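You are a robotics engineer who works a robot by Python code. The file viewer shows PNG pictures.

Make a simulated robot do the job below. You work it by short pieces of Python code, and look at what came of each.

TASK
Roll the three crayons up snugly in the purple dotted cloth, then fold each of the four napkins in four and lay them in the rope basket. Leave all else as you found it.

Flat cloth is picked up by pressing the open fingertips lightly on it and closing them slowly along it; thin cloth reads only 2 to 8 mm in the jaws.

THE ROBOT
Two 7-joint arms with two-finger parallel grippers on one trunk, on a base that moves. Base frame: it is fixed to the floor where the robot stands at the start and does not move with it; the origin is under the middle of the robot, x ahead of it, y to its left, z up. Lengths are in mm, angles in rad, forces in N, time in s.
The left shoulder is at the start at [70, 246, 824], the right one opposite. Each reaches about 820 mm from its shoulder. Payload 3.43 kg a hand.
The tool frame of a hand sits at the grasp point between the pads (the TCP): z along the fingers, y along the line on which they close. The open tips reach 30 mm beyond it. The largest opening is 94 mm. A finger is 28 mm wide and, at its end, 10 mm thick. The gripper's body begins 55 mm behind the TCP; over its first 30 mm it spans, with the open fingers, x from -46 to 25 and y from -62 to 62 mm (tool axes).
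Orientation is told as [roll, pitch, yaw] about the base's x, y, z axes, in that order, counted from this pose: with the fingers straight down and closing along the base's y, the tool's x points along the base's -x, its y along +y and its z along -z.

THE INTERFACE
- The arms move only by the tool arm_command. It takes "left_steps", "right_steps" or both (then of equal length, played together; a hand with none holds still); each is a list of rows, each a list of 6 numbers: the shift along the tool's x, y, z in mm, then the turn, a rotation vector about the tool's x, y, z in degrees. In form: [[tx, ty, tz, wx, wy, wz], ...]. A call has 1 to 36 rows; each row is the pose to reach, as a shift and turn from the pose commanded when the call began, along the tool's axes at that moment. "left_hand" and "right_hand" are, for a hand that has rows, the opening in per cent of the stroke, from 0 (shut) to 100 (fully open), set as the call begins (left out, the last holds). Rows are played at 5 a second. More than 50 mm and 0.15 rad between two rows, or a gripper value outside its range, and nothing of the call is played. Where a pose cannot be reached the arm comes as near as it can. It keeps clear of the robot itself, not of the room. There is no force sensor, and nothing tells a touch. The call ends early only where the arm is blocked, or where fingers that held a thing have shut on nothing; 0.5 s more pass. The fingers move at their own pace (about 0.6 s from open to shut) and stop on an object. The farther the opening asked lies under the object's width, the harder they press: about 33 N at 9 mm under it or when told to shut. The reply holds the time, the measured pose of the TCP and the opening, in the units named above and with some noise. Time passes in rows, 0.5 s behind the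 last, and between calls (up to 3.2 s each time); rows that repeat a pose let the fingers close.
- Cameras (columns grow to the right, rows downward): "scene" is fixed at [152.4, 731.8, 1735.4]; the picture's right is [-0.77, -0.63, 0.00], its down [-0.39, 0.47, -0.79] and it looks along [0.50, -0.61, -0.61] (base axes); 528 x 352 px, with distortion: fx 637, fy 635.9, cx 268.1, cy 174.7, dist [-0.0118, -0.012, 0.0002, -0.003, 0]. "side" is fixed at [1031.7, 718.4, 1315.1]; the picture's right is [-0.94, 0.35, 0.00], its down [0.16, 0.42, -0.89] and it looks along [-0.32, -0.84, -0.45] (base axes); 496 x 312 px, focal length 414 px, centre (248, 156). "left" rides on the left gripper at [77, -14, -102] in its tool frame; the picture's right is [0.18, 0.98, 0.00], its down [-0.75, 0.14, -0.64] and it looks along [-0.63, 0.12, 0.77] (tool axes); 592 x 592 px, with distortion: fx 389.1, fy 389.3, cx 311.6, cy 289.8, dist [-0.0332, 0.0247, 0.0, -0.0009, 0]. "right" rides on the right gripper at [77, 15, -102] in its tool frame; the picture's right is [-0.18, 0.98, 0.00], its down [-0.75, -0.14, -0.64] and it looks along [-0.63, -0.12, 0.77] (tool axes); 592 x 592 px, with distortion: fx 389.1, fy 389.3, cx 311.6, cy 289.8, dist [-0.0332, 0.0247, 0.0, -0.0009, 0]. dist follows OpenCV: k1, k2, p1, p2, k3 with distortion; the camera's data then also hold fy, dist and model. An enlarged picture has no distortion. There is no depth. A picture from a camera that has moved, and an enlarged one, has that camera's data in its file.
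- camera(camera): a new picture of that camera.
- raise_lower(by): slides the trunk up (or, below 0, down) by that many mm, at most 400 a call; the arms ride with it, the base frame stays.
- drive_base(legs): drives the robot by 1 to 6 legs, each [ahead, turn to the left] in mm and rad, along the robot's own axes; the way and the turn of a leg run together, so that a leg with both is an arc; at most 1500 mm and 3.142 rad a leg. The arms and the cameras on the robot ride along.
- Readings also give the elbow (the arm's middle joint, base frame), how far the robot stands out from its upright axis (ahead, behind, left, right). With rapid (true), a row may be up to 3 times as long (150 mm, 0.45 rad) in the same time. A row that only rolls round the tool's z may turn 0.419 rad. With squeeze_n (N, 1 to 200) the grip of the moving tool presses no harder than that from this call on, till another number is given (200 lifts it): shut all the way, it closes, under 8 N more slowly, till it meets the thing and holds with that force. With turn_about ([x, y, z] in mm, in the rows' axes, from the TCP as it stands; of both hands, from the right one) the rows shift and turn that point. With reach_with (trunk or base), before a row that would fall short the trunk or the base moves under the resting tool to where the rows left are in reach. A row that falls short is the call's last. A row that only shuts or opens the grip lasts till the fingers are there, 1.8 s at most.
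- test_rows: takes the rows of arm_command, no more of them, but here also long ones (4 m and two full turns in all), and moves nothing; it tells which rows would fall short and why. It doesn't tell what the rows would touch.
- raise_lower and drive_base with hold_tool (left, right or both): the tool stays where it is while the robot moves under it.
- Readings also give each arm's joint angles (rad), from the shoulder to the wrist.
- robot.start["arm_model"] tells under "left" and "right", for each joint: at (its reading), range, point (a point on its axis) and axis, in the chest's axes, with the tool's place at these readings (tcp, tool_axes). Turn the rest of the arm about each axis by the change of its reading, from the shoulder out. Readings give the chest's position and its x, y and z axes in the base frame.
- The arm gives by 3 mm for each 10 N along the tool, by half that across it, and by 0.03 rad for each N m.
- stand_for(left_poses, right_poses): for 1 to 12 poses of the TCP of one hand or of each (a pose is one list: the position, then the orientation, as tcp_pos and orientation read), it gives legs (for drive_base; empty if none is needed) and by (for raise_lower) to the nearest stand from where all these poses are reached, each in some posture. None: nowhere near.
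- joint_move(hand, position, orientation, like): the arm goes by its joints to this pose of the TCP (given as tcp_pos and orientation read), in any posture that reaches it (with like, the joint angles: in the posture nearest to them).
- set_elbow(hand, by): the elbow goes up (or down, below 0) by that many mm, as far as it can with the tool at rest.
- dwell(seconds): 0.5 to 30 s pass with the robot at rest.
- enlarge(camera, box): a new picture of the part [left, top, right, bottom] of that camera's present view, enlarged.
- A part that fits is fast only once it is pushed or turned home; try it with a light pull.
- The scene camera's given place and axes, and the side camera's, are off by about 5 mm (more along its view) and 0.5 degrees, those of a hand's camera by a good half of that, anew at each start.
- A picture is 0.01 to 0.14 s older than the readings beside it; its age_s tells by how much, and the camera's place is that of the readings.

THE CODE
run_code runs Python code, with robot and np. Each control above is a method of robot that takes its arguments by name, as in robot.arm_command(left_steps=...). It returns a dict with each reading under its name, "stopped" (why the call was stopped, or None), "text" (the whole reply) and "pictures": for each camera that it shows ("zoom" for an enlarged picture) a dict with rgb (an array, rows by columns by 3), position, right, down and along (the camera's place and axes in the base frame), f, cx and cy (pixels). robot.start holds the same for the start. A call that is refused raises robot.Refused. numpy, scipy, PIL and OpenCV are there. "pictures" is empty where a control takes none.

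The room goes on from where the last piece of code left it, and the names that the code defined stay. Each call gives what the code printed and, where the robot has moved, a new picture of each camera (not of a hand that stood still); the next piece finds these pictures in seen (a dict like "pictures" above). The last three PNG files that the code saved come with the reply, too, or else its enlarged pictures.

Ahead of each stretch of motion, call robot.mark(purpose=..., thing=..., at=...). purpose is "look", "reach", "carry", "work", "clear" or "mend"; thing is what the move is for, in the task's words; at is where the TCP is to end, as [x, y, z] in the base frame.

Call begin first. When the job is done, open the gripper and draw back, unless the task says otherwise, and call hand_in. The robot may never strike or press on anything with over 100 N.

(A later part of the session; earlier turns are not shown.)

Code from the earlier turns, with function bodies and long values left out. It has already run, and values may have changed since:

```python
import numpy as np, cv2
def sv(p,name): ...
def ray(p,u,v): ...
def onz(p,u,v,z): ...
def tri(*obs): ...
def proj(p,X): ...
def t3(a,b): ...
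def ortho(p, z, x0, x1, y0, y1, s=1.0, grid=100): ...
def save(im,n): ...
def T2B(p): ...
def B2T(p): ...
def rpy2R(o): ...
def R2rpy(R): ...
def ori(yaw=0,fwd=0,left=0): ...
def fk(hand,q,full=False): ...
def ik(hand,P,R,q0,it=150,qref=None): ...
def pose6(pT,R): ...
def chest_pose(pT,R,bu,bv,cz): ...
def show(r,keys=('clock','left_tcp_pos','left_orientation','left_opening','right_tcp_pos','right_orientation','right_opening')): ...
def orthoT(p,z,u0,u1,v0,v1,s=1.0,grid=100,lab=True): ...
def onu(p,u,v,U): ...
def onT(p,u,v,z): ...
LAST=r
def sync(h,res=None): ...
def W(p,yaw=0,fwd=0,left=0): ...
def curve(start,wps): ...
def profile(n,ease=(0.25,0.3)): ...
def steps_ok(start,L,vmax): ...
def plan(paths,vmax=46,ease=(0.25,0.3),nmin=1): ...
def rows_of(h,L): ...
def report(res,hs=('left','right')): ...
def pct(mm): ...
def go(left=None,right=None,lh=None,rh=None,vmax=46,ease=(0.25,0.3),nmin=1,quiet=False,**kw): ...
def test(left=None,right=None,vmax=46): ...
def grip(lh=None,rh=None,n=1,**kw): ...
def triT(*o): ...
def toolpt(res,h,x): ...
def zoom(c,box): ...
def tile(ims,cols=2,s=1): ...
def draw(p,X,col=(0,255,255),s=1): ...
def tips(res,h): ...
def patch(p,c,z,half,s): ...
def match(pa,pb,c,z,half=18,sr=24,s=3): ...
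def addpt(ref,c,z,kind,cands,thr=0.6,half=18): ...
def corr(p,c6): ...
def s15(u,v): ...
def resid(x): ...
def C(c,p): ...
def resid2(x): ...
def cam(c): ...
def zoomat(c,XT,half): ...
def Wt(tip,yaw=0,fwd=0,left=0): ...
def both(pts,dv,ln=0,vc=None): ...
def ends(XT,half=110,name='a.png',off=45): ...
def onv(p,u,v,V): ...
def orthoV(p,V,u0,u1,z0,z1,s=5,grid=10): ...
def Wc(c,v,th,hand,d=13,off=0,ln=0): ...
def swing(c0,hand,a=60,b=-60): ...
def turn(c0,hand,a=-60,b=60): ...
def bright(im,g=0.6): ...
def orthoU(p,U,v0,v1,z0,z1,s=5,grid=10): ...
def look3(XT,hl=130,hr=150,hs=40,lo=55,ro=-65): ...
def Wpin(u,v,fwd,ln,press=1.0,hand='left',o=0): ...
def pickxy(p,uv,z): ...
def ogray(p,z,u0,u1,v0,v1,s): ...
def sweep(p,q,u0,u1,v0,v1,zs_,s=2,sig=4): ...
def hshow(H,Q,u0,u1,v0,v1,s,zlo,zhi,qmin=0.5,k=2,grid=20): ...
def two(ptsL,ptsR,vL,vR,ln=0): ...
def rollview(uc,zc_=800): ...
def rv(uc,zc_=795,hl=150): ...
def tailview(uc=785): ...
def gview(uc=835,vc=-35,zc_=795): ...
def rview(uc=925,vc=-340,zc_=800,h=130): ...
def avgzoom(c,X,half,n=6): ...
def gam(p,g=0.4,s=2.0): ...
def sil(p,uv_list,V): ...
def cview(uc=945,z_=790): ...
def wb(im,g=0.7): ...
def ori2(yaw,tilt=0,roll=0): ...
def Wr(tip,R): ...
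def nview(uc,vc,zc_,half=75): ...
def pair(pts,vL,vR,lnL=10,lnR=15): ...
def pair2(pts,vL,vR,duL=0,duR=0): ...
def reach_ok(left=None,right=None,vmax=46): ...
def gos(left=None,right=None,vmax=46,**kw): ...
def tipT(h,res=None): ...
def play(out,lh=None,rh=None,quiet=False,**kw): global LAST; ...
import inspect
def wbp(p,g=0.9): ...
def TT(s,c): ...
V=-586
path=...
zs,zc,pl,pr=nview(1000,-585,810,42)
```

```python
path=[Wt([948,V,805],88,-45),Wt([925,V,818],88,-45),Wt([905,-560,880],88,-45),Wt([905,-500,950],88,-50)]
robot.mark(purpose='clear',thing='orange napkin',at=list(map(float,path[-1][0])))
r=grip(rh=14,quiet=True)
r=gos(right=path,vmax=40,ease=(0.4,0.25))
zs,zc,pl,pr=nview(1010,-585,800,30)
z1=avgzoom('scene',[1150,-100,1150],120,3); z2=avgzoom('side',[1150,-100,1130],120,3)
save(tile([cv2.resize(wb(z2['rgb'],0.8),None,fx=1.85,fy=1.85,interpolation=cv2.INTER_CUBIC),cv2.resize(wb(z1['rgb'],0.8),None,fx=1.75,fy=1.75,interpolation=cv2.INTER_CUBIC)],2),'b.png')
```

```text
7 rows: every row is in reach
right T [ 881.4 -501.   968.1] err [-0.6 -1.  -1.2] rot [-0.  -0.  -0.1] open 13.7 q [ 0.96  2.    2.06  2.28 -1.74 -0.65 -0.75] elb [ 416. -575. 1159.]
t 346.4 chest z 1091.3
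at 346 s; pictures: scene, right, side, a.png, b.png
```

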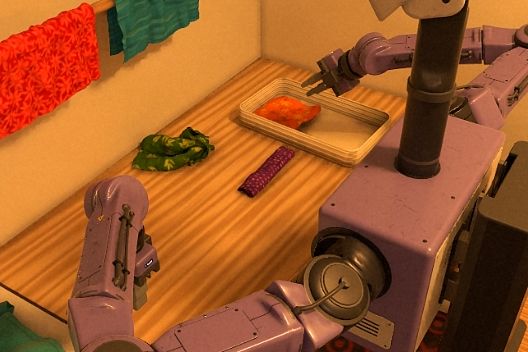

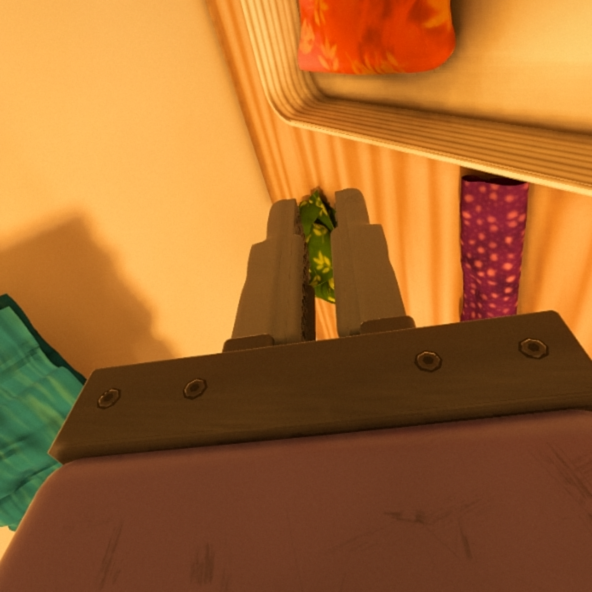

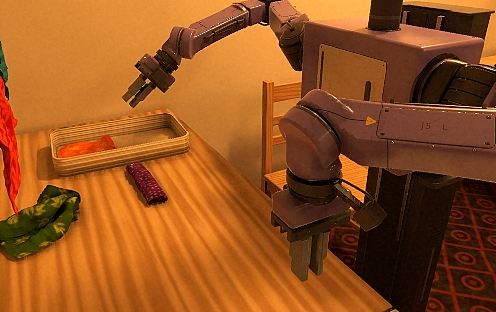

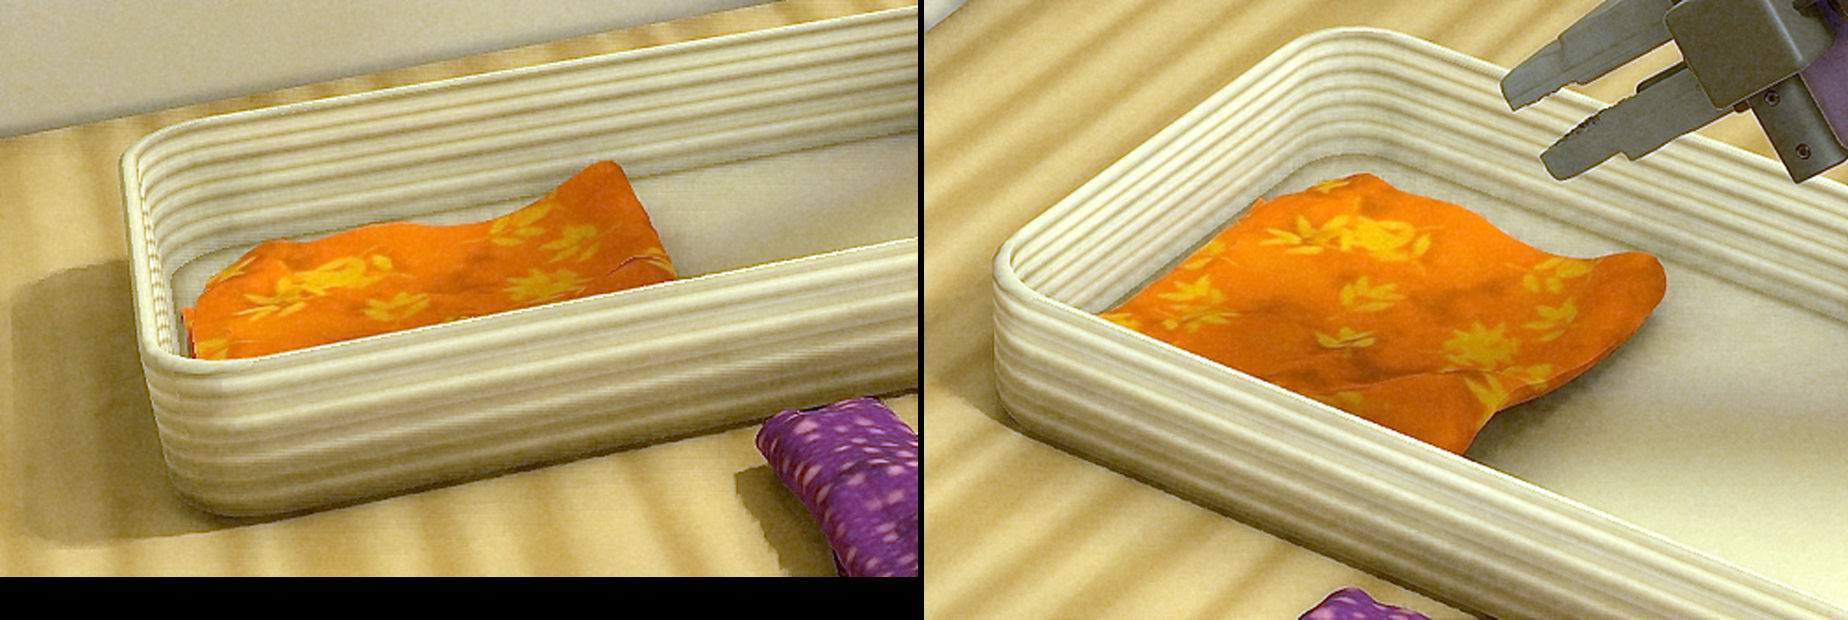

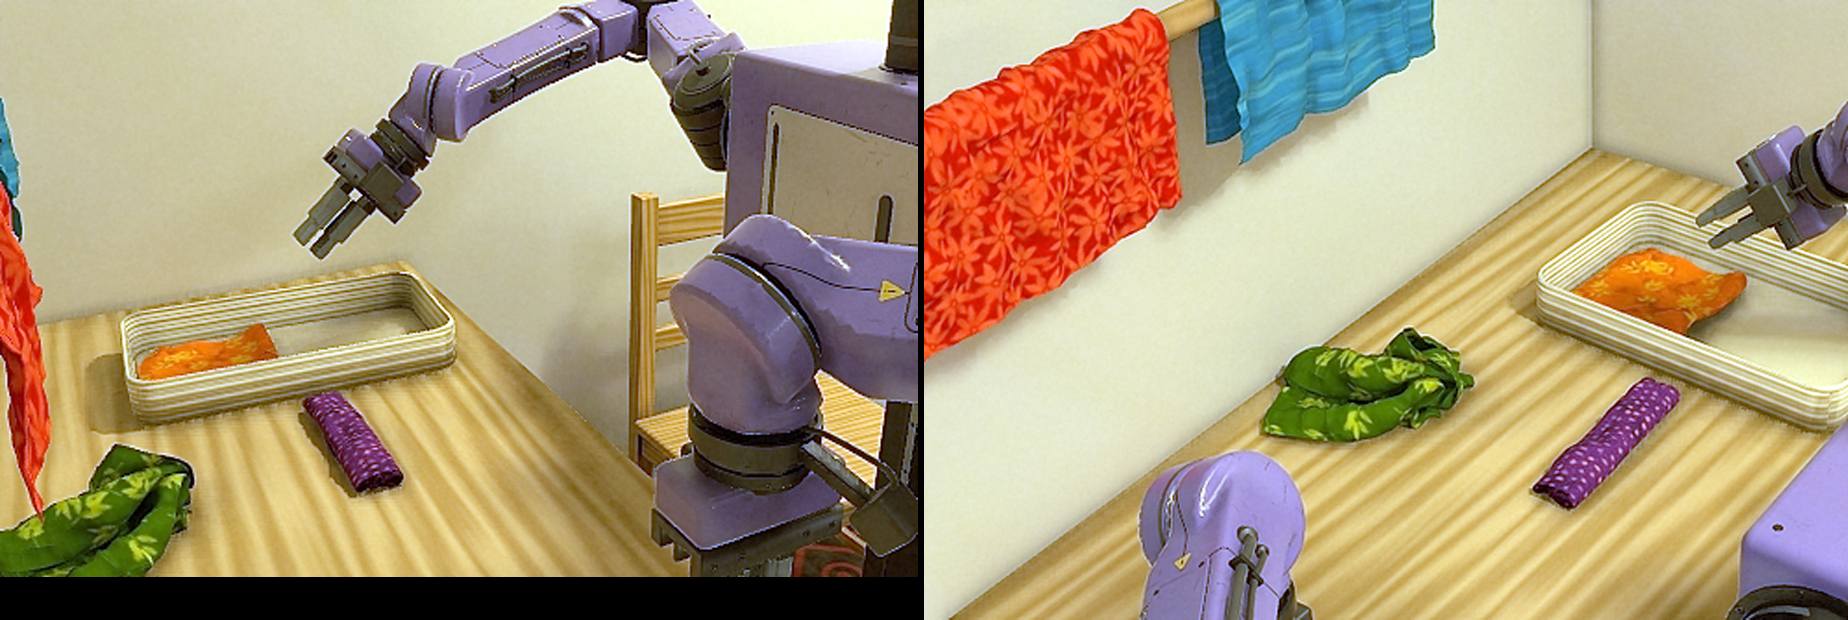

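```python
def zb(c,box,n=3):
    acc=None
    for i in range(n):
        p=C(c,zoom(c,box)); acc=p['rgb'].astype(np.float32) if acc is None else acc+p['rgb']
    p=dict(p); p['rgb']=np.clip(acc/n+0.5,0,255).astype(np.uint8); return p
z1=zb('scene',[0,0,225,150]); z2=zb('side',[0,30,302,220]); z3=zb('side',[0,150,111,220])
save(cv2.resize(wb(z1['rgb'],0.8),None,fx=3,fy=3,interpolation=cv2.INTER_CUBIC),'a.png')
save(tile([cv2.resize(wb(z2['rgb'],0.8)[:,:160],None,fx=3,fy=3,interpolation=cv2.INTER_CUBIC),cv2.resize(wb(z3['rgb'],0.8)[:,:160],None,fx=3,fy=3,interpolation=cv2.INTER_CUBIC)],2),'b.png')
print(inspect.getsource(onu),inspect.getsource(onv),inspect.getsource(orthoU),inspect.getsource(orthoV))
for h in ('left','right'):
    print(h,[np.round(j['range'],2).tolist() for j in robot.start['arm_model'][h]['joints']] if 'joints' in robot.start['arm_model'][h] else robot.start['arm_model'][h])
```

```text
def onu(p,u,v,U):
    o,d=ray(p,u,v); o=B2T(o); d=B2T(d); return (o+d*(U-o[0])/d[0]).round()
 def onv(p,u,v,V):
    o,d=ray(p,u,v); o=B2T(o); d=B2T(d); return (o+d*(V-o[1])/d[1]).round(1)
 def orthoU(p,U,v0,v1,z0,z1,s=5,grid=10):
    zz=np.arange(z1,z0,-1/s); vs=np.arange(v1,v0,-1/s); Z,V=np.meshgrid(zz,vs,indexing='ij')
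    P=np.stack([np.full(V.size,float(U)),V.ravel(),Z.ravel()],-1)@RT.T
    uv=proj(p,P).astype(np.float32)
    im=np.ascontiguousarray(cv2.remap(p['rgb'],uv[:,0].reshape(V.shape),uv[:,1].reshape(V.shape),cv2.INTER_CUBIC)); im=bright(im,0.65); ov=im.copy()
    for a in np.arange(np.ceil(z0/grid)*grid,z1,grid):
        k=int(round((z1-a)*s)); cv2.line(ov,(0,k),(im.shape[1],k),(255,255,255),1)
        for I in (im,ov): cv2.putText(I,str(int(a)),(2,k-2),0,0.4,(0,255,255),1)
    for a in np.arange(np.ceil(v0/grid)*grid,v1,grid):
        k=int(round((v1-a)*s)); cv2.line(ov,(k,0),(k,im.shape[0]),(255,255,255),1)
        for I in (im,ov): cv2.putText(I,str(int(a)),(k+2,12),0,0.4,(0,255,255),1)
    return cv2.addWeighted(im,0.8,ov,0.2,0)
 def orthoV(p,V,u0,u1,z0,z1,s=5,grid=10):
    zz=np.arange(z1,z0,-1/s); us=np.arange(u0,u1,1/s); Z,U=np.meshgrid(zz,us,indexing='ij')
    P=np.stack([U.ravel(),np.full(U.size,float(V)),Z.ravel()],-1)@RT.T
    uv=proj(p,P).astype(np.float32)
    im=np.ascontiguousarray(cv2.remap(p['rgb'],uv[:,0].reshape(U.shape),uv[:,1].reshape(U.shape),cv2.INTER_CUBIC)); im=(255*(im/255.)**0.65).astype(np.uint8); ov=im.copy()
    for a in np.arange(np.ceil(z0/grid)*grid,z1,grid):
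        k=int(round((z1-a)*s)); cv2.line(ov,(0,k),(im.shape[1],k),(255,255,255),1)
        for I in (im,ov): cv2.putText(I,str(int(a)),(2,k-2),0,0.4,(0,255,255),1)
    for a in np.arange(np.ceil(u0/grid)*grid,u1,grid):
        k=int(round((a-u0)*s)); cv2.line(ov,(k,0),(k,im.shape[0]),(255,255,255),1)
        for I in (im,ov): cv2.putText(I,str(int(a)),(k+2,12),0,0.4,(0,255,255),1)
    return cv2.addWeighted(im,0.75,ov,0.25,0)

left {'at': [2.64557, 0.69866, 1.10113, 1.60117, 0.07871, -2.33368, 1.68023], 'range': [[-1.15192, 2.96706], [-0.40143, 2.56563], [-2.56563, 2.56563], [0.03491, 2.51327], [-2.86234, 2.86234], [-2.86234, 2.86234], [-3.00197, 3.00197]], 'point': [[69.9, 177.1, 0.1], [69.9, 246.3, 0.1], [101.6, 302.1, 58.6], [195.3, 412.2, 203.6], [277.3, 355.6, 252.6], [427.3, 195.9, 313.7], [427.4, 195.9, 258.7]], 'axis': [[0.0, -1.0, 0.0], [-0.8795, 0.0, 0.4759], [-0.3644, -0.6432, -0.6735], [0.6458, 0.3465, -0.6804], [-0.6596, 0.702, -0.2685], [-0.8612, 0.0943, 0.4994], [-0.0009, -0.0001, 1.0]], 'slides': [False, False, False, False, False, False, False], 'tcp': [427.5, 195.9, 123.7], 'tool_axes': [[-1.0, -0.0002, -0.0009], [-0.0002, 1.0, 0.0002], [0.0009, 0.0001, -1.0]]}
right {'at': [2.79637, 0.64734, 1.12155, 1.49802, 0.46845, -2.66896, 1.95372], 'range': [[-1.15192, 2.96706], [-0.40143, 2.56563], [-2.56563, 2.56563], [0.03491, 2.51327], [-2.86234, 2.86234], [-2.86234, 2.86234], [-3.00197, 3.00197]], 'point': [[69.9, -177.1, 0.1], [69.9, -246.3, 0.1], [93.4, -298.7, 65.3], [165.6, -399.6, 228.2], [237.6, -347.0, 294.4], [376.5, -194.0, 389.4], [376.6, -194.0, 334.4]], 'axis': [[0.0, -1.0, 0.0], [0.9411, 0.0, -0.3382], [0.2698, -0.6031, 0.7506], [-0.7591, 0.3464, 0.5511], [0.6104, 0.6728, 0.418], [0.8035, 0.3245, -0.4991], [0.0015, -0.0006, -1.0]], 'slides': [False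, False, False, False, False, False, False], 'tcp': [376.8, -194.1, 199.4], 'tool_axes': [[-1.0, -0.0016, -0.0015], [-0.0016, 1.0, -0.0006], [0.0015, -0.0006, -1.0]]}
at 346 s; pictures: a.png, b.png
```

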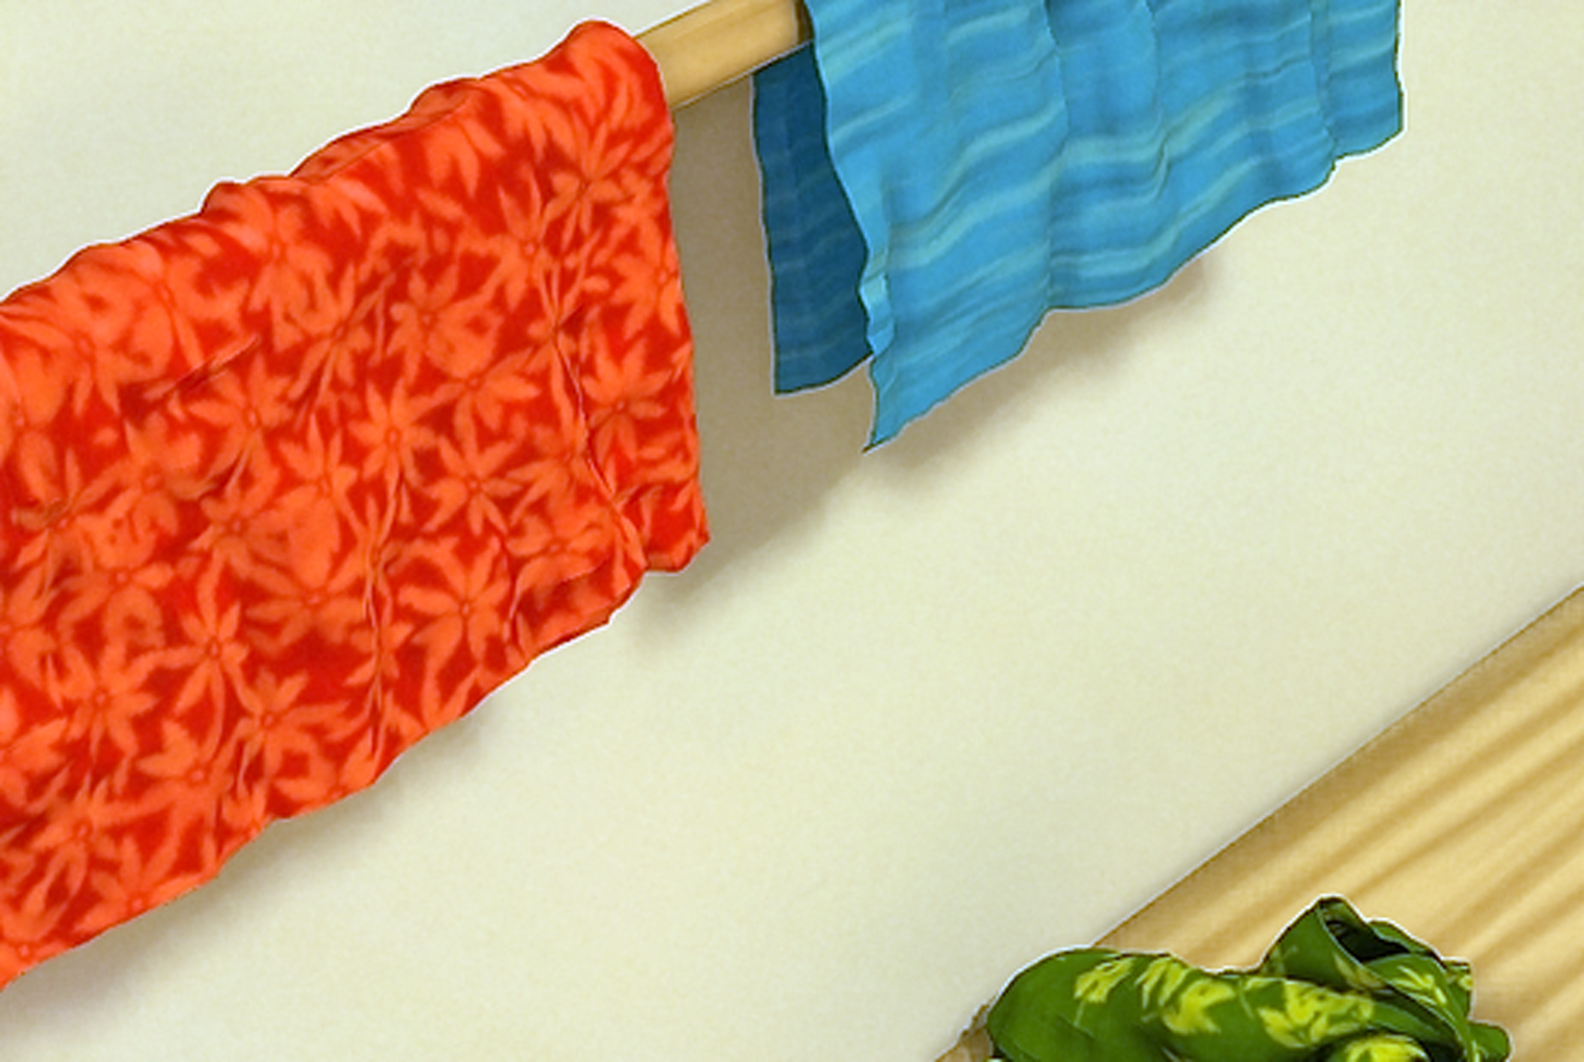

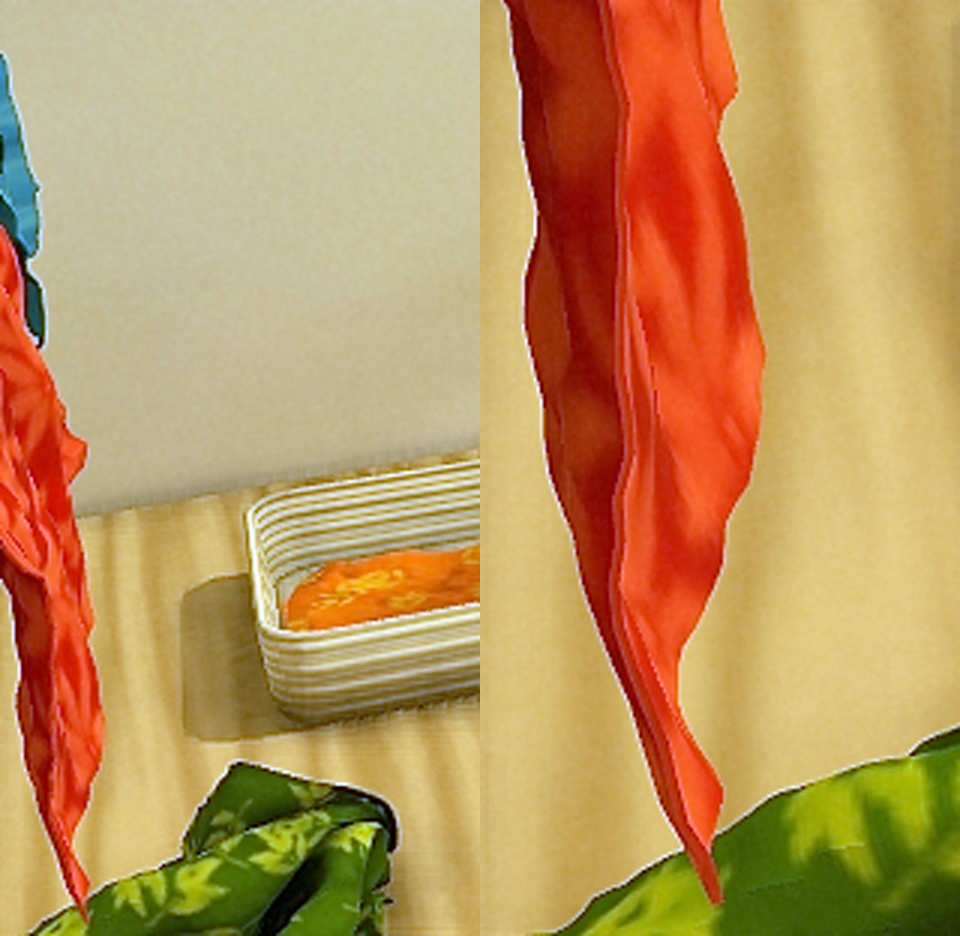

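```python
print('red R',triT((z1,708/3,541/3),(z2,86/3,445/3)))
print('teal L',triT((z1,865/3,451/3),(z2,44/3,346/3)), onu(z1,865/3,451/3,1160),onu(z1,777/3,394/3,1180),'teal R',onu(z1,1402/3,130/3,1155))
for V_ in (150,165,180,195): print(onv(z3,240/3,903/3,V_))
for px in [(0,990),(218,875),(375,783),(608,622),(680,570),(708,541)]: print(px,onu(z1,px[0]/3,px[1]/3,1148))
save(orthoU(z1,1150,-480,220,1040,1290,2.5,50),'a.png')
for f in (-120,-135,-150):
    print(f,end=' ')
    test(left=[Wt([950,200,980],-90,-60,0),Wt([1080,170,1030],-90,f,0),Wt([1150,150,1110],-90,f,0)],right=[Wt([960,-300,1000],90,-70,0),Wt([1080,-110,1030],90,f,0),Wt([1150,-85,1110],90,f,0)])
```

```text
red R (array([1151.1,  -75.6, 1096.4]), [5.9, 5.9])
teal L (array([1155.9, -145.3, 1101. ]), [0.9, 0.9]) [1160. -149. 1097.] [1180. -136. 1116.] teal R [1155. -408. 1106.]
[1161.8  150.  1062.4]
[1160.4  165.  1071. ]
[1159.   180.  1079.7]
[1157.5  195.  1088.4]
(0, 990) [1148.  179. 1093.]
(218, 875) [1148.  110. 1090.]
(375, 783) [1148.   56. 1091.]
(608, 622) [1148.  -32. 1098.]
(680, 570) [1148.  -61. 1101.]
(708, 541) [1148.  -73. 1105.]
-120 22 rows: every row is in reach
-135 24 rows: every row is in reach
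-150 27 rows: every row is in reach
at 346 s; pictures: scene, side, a.png
```

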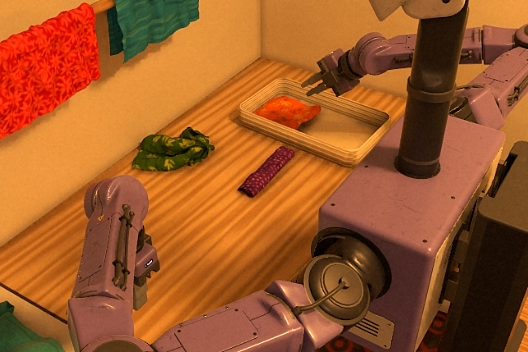

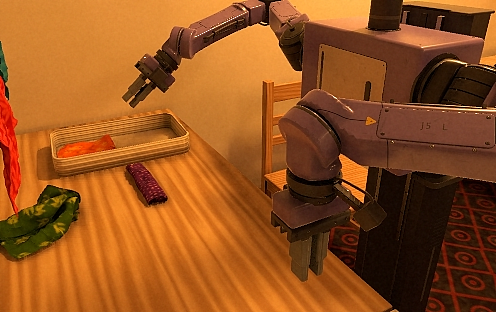

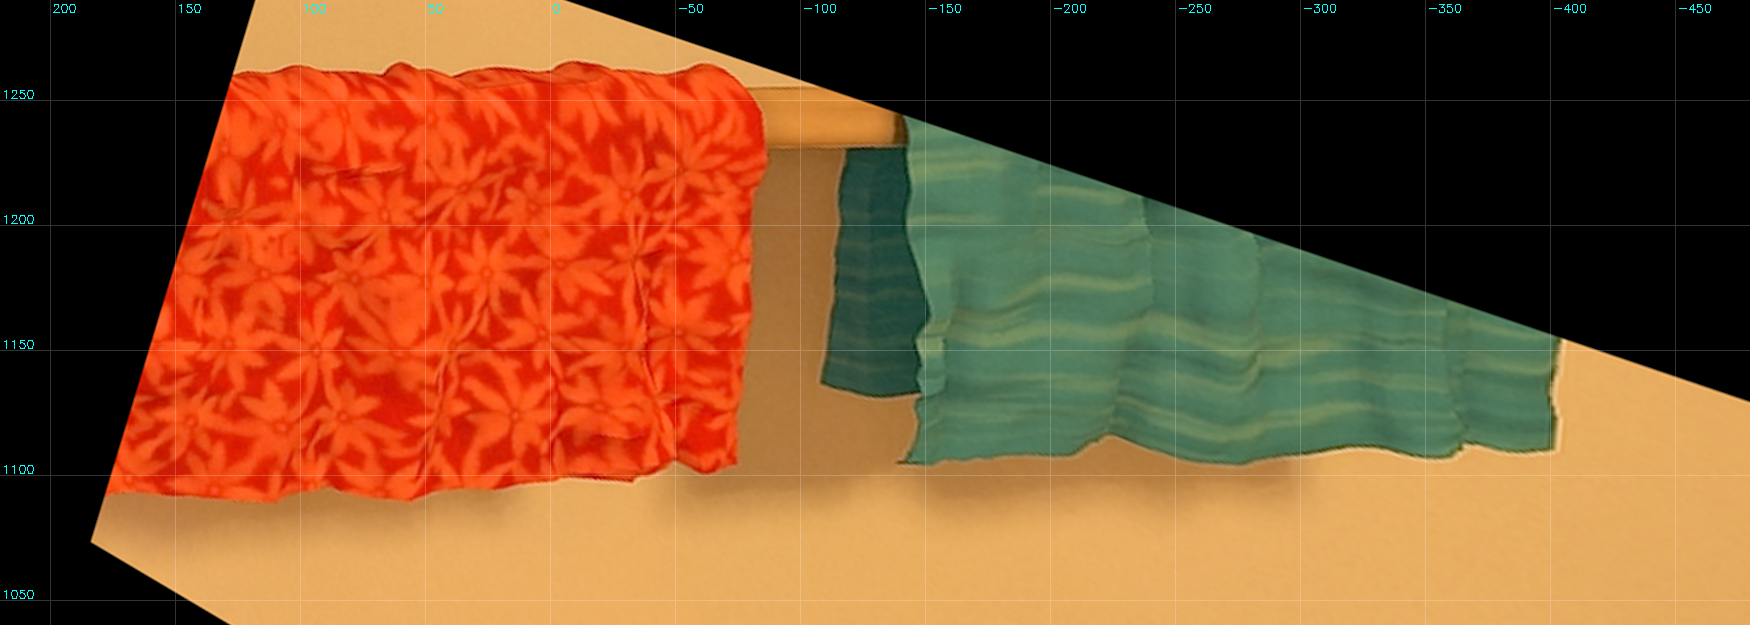

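```python
L=[Wt([950,200,975],-90,-58,0),Wt([1070,183,1025],-90,-112,0),Wt([1138,180,1056],-90,-133,0)]
R=[Wt([965,-300,1000],90,-76,0),Wt([1070,-110,1035],90,-116,0),Wt([1136,-62,1064],90,-133,0)]
robot.mark(purpose='reach',thing='red napkin',at=list(map(float,R[-1][0])))
r=gos(left=L,right=R,lh=44,rh=44)
pl=cam('left'); pr=cam('right')
save(tile([cv2.resize(p['rgb'],None,fx=1.5,fy=1.5,interpolation=cv2.INTER_CUBIC) for p in (pl,pr)],2),'a.png')
```

```text
21 rows: every row is in reach
left T [1114.9  180.9 1036.4] err [-1.1  0.9  0.9] rot [0.1 0.  0.2] open 44.1 q [ 1.92  0.2   0.25  1.37 -2.68 -2.13  2.1 ] elb [ 767.  240. 1163.]
right T [1114.3  -62.9 1043.3] err [ 0.3 -0.9 -0.2] rot [ 0.   0.1 -0.2] open 43.7 q [ 1.75 -0.18  0.54  1.04 -2.64 -1.99  1.67] elb [ 771. -235. 1116.]
t 353.1 chest z 1091.8
at 353 s; pictures: scene, right, left, side, a.png
```

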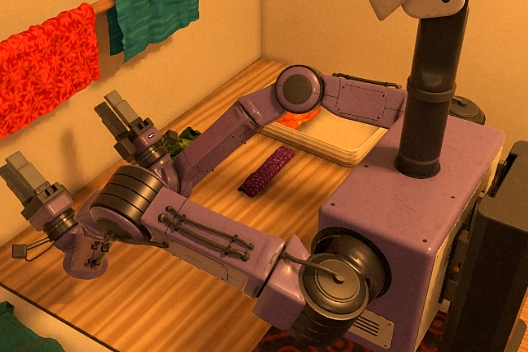

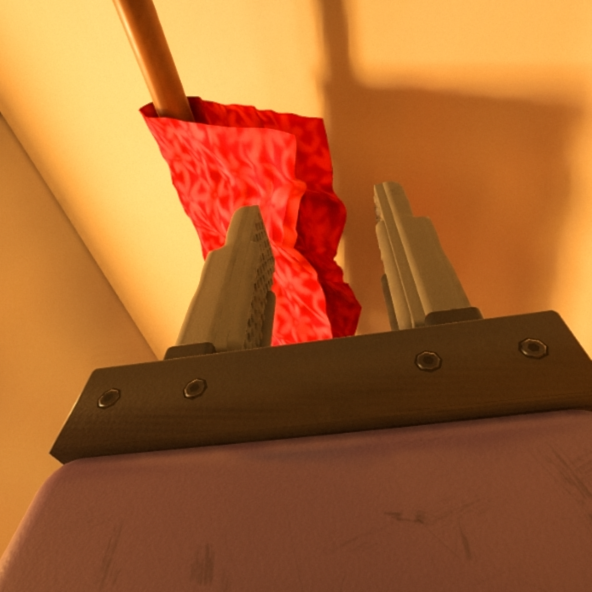

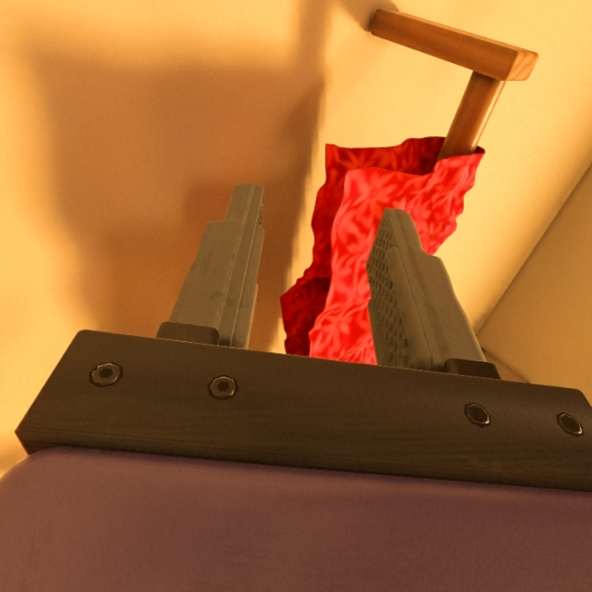

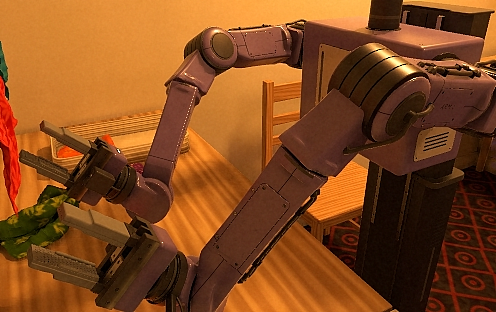

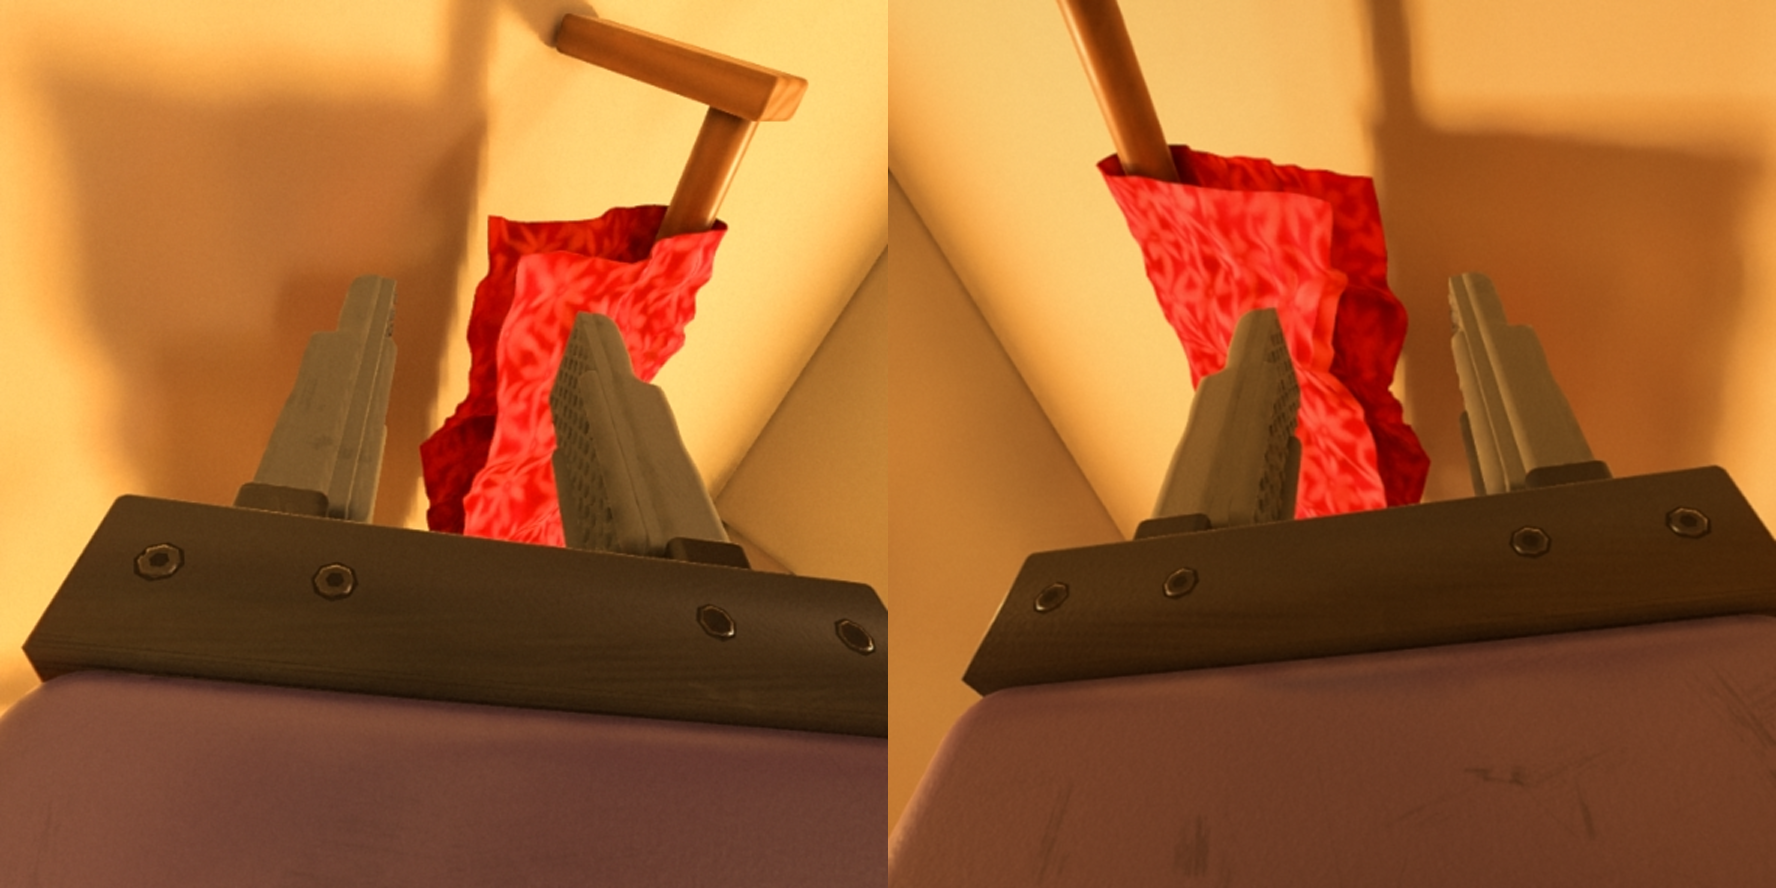

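```python
print('R front',triT((z1,708/3,541/3),(pr,(1331-888)/1.5,202/1.5)))
print('R front3',triT((z1,708/3,541/3),(pr,(1331-888)/1.5,202/1.5),(z2,86/3,445/3)))
print('L front w side',triT((z3,240/3,903/3),(pl,520/1.5,255/1.5)))
print('L back w side',triT((z3,240/3,903/3),(pl,489/1.5,215/1.5)))
for V_ in (180,190,200,210): print(V_,onv(pl,520/1.5,255/1.5,V_),onv(pl,489/1.5,215/1.5,V_))
for V_ in (-70,-80,-90): print(V_,onv(pr,(1331-888)/1.5,202/1.5,V_),onv(pr,(1372-888)/1.5,177/1.5,V_))
a=zb('left',[260,100,500,340],2); b=zb('right',[130,70,370,310],2)
save(tile([cv2.resize(p['rgb'],None,fx=1.5,fy=1.5,interpolation=cv2.INTER_CUBIC) for p in (a,b)],2),'a.png')
z4=zb('side',[0,60,286,240]); save(cv2.resize(wb(z4['rgb'],0.8)[:,:300],None,fx=3,fy=3,interpolation=cv2.INTER_CUBIC),'b.png')
```

```text
R front (array([1162. ,  -86.5, 1096. ]), [1.6, 1.6])
R front3 (array([1155.9,  -86.2, 1091.9]), [7.0, 3.8, 8.0])
L front w side (array([1156.3,  193.3, 1088.4]), [1.6, 1.6])
L back w side (array([1161.5,  199.2, 1086.8]), [5.4, 5.4])
180 [1175.3  180.  1115.4] [1208.4  180.  1132.5]
190 [1159.3  190.  1094.8] [1188.3  190.  1109.6]
200 [1143.4  200.  1074.1] [1168.1  200.  1086.8]
210 [1127.5  210.  1053.5] [1147.9  210.  1063.9]
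-70 [1199.8  -70.  1140.5] [1228.1  -70.  1143.5]
-80 [1178.2  -80.  1115.9] [1202.7  -80.  1118.5]
-90 [1156.7  -90.  1091.3] [1177.3  -90.  1093.5]
at 353 s; pictures: a.png, b.png
```

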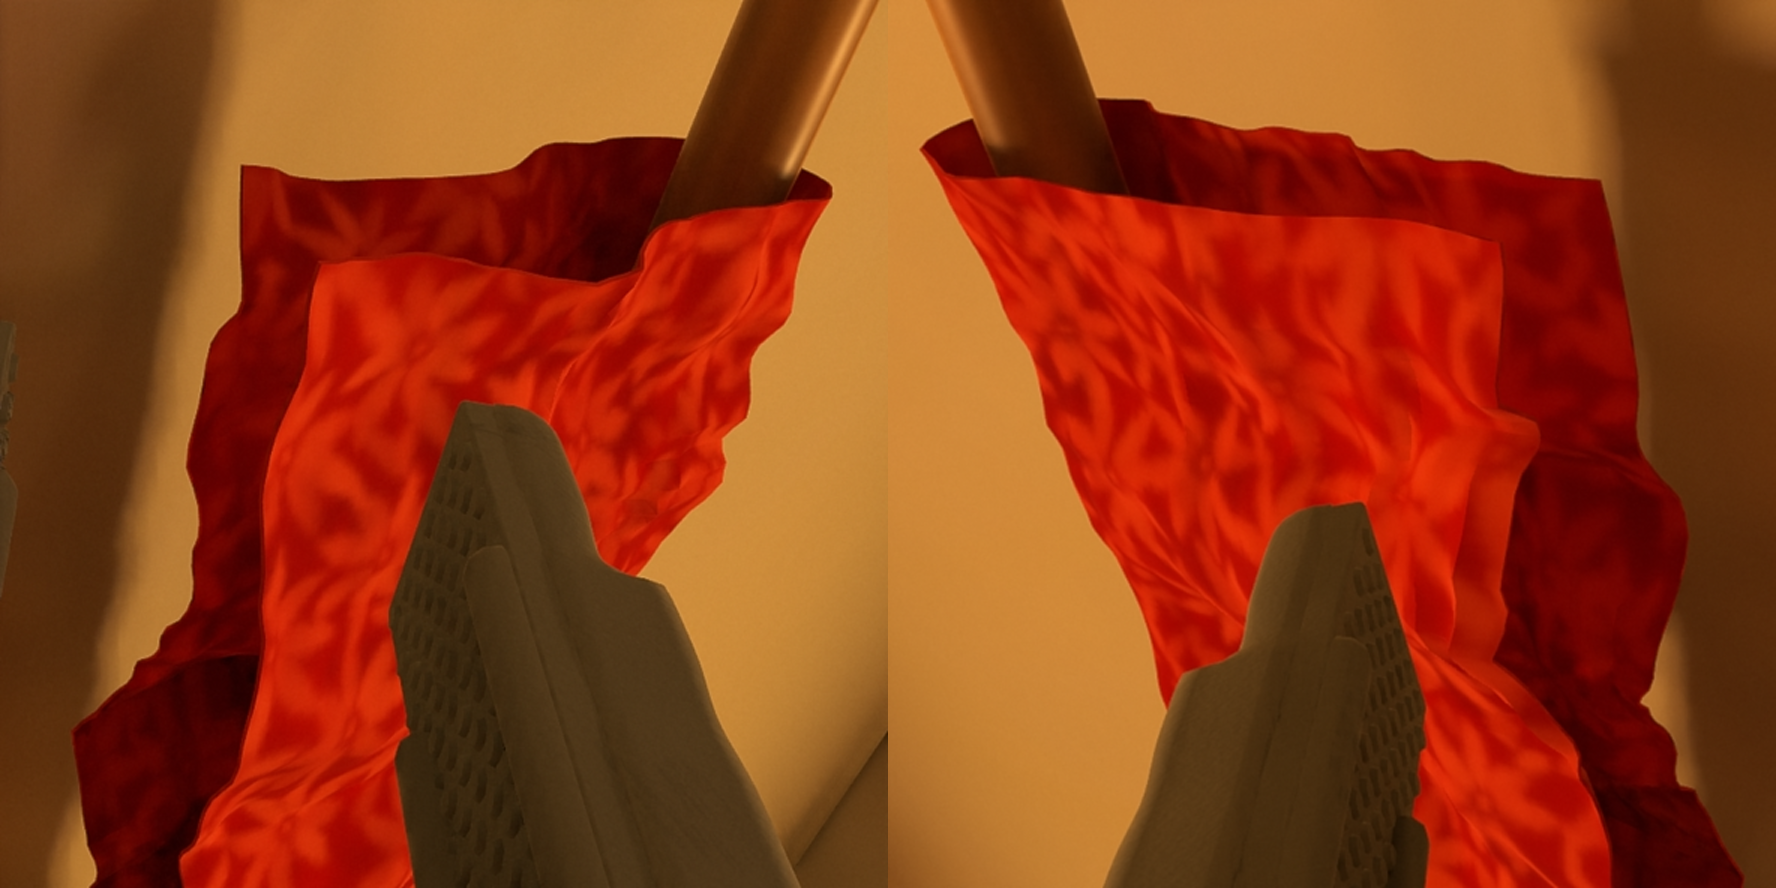

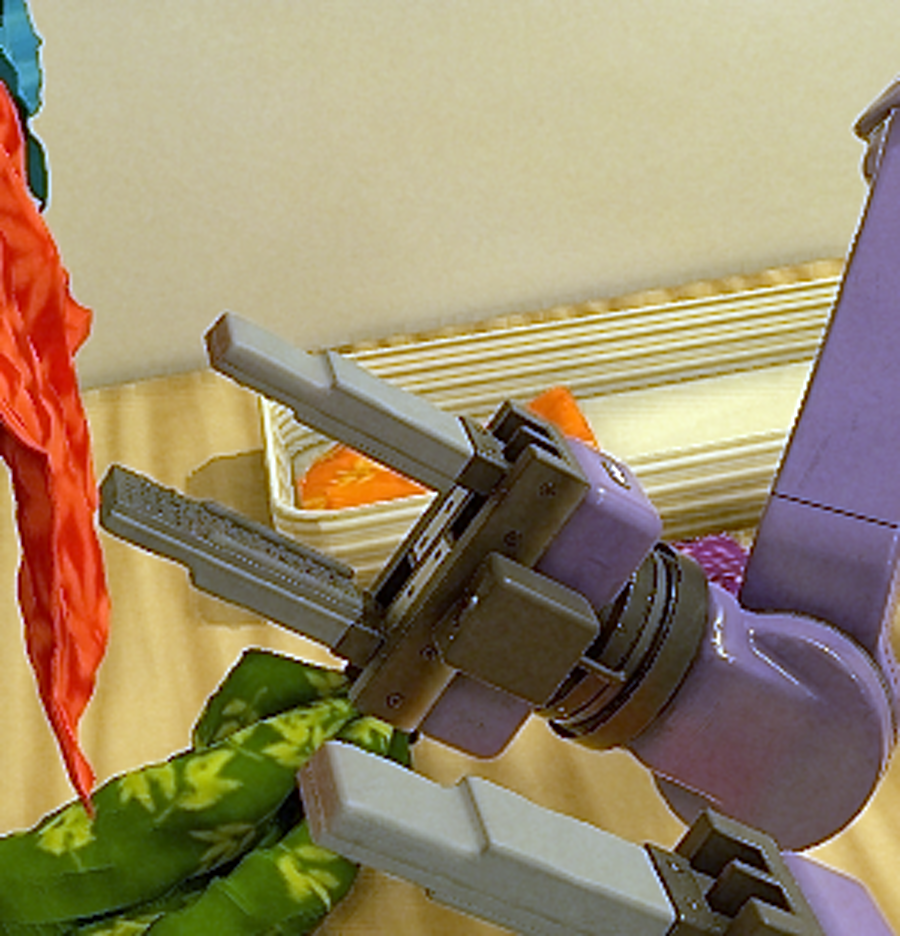

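```python
L=[Wt([1152,178,1070],-90,-135,0),Wt([1155,178,1088],-90,-136,0),Wt([1155,178,1106],-90,-136,0)]
R=[Wt([1154,-73,1077],90,-135,0),Wt([1157,-73,1095],90,-136,0),Wt([1157,-73,1113],90,-136,0)]
robot.mark(purpose='reach',thing='red napkin',at=list(map(float,R[-1][0])))
r=gos(left=L,right=R,lh=38,rh=38,vmax=18)
a=zb('left',[200,70,440,310],1); b=zb('right',[190,70,430,310],1)
save(tile([cv2.resize(p['rgb'],None,fx=1.5,fy=1.5,interpolation=cv2.INTER_CUBIC) for p in (a,b)],2),'a.png')
z4=zb('side',[0,90,238,240],1); z5=zb('scene',[0,20,180,140],1)
save(tile([cv2.resize(wb(z4['rgb'],0.8)[:,:200],None,fx=3,fy=3,interpolation=cv2.INTER_CUBIC),cv2.resize(wb(z5['rgb'],0.8)[:,:400],None,fx=2.65,fy=2.65,interpolation=cv2.INTER_CUBIC)],2),'b.png')
```

```text
5 rows: every row is in reach
left T [1133.7  178.7 1085.3] err [-0.5  0.7  0.9] rot [0.1 0.1 0.2] open 38.0 q [ 2.    0.04  0.08  1.31 -2.5  -2.06  2.2 ] elb [ 764.  199. 1186.]
right T [1136.5  -74.4 1091.1] err [ 0.3 -1.4 -0.3] rot [ 0.1  0.2 -0.2] open 37.6 q [ 1.82 -0.21  0.45  0.97 -2.61 -1.88  1.68] elb [ 767. -229. 1135.]
t 354.7 chest z 1091.1
at 355 s; pictures: scene, right, left, side, a.png
```

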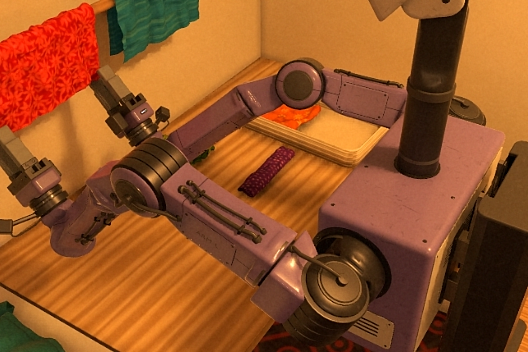

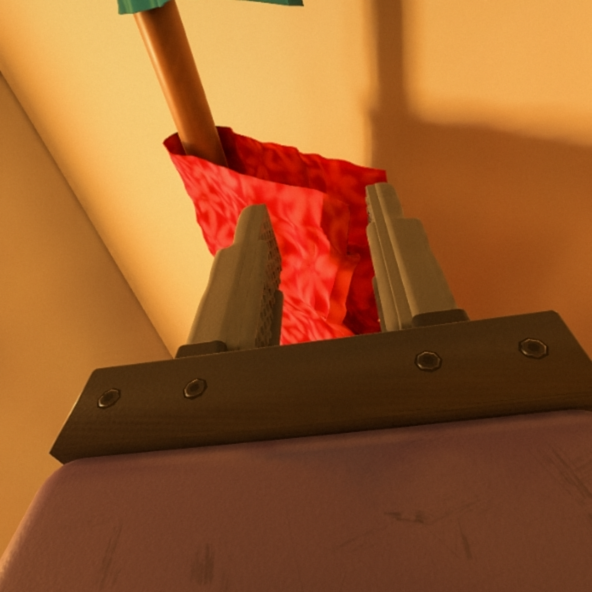

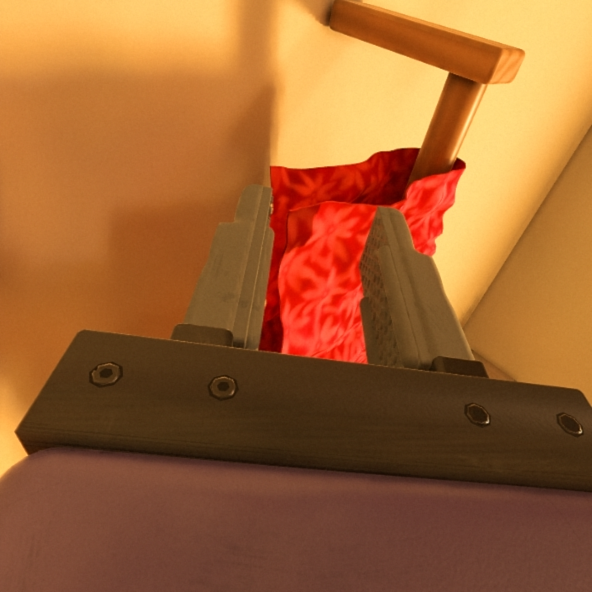

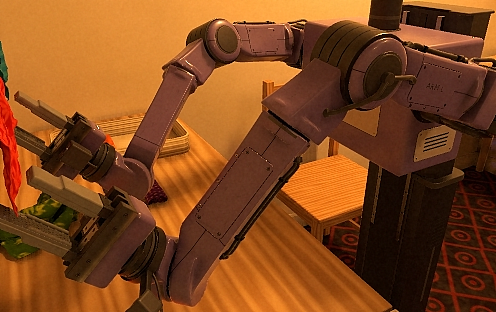

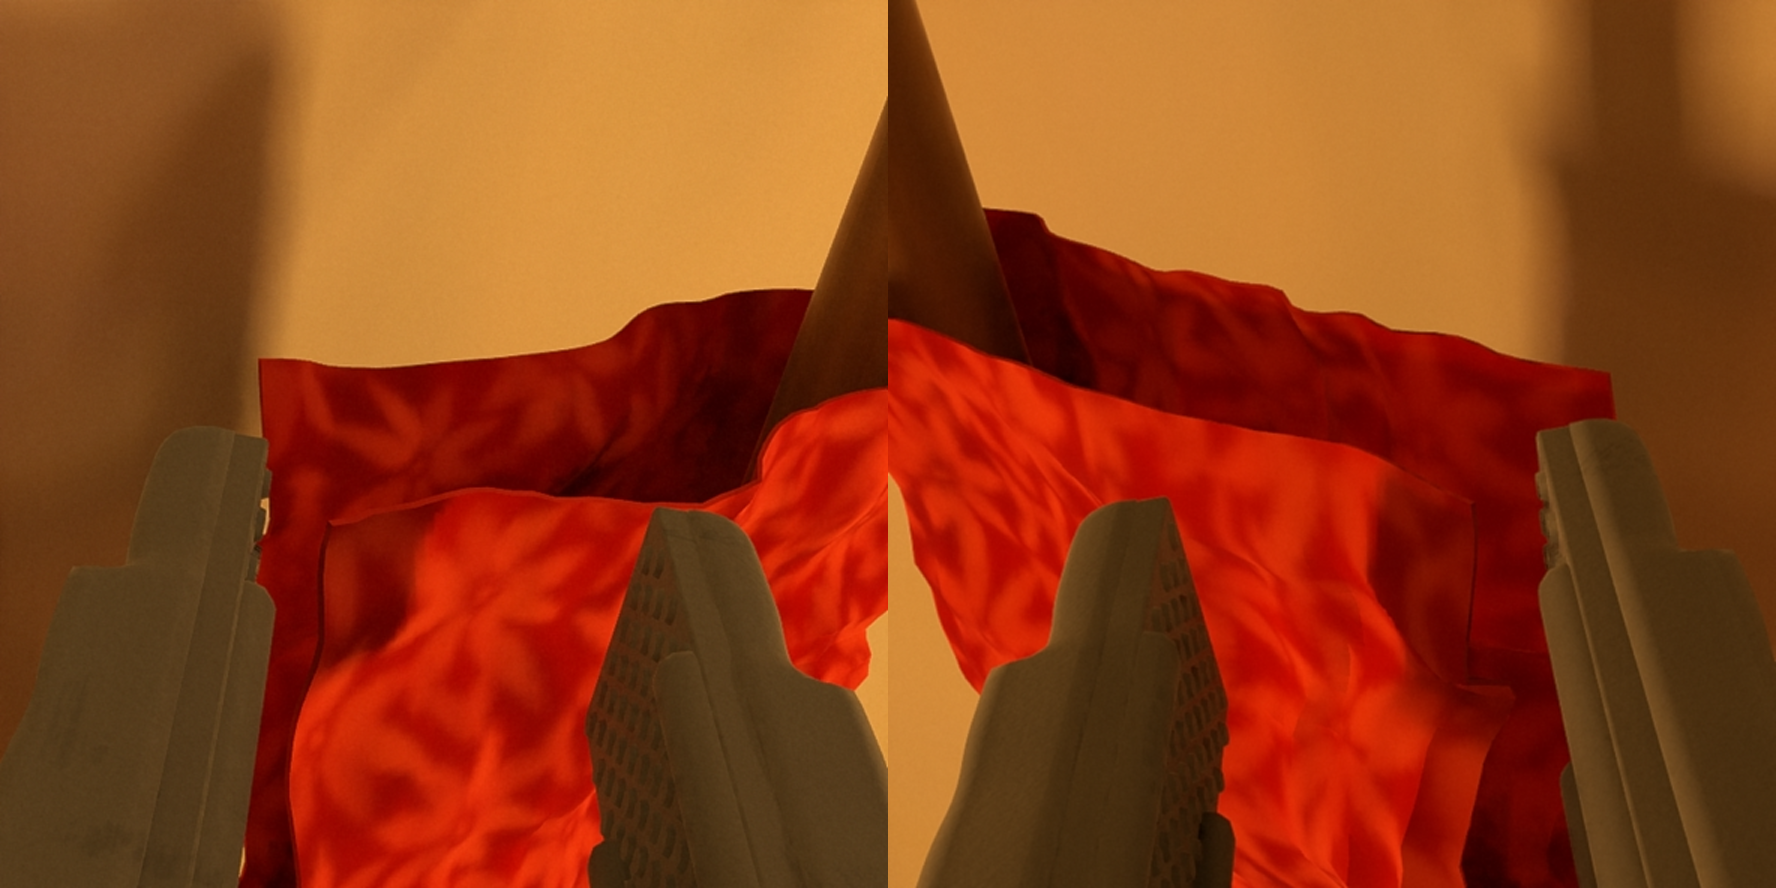

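```python
def intool(h,XT,res=None):
    res=res or LAST; R=rpy2R(res[h+'_orientation']); return (R.T@(T2B(XT)-np.array(res[h+'_tcp_pos']))).round(1)
cL,e=triT((a,330/1.5,523/1.5),(pl,520/1.5,255/1.5)); print('L',cL,e,intool('left',cL))
cR,e=triT((b,(1474-888)/1.5,502/1.5),(pr,(1331-888)/1.5,202/1.5)); print('R',cR,e,intool('right',cR))
bL,e=triT((a,259/1.5,359/1.5),(pl,489/1.5,215/1.5)); print('Lb',bL,e,intool('left',bL))
bR,e=triT((b,(1610-888)/1.5,373/1.5),(pr,(1372-888)/1.5,177/1.5)); print('Rb',bR,e,intool('right',bR))
save(tile([cv2.resize(wb(z4['rgb'],0.8)[:,:200],None,fx=3,fy=3,interpolation=cv2.INTER_CUBIC),cv2.resize(wb(z5['rgb'],0.8)[:,:400],None,fx=2.65,fy=2.65,interpolation=cv2.INTER_CUBIC)],2)[:,:1700],'b.png')
```

```text
L [1152.5  193.9 1086.5] [0.4, 0.4] [ 15.1 -12.7  14. ]
R [1156.9  -89.2 1093.3] [1.2, 1.2] [14.7 13.1 15.9]
Lb [1191.5  188.4 1113.3] [0.0, 0.0] [  9.5 -22.1  60.3]
Rb [1187.9  -86.3 1103.2] [0.6, 0.6] [11.7 28.4 44.6]
at 355 s; pictures: b.png
```

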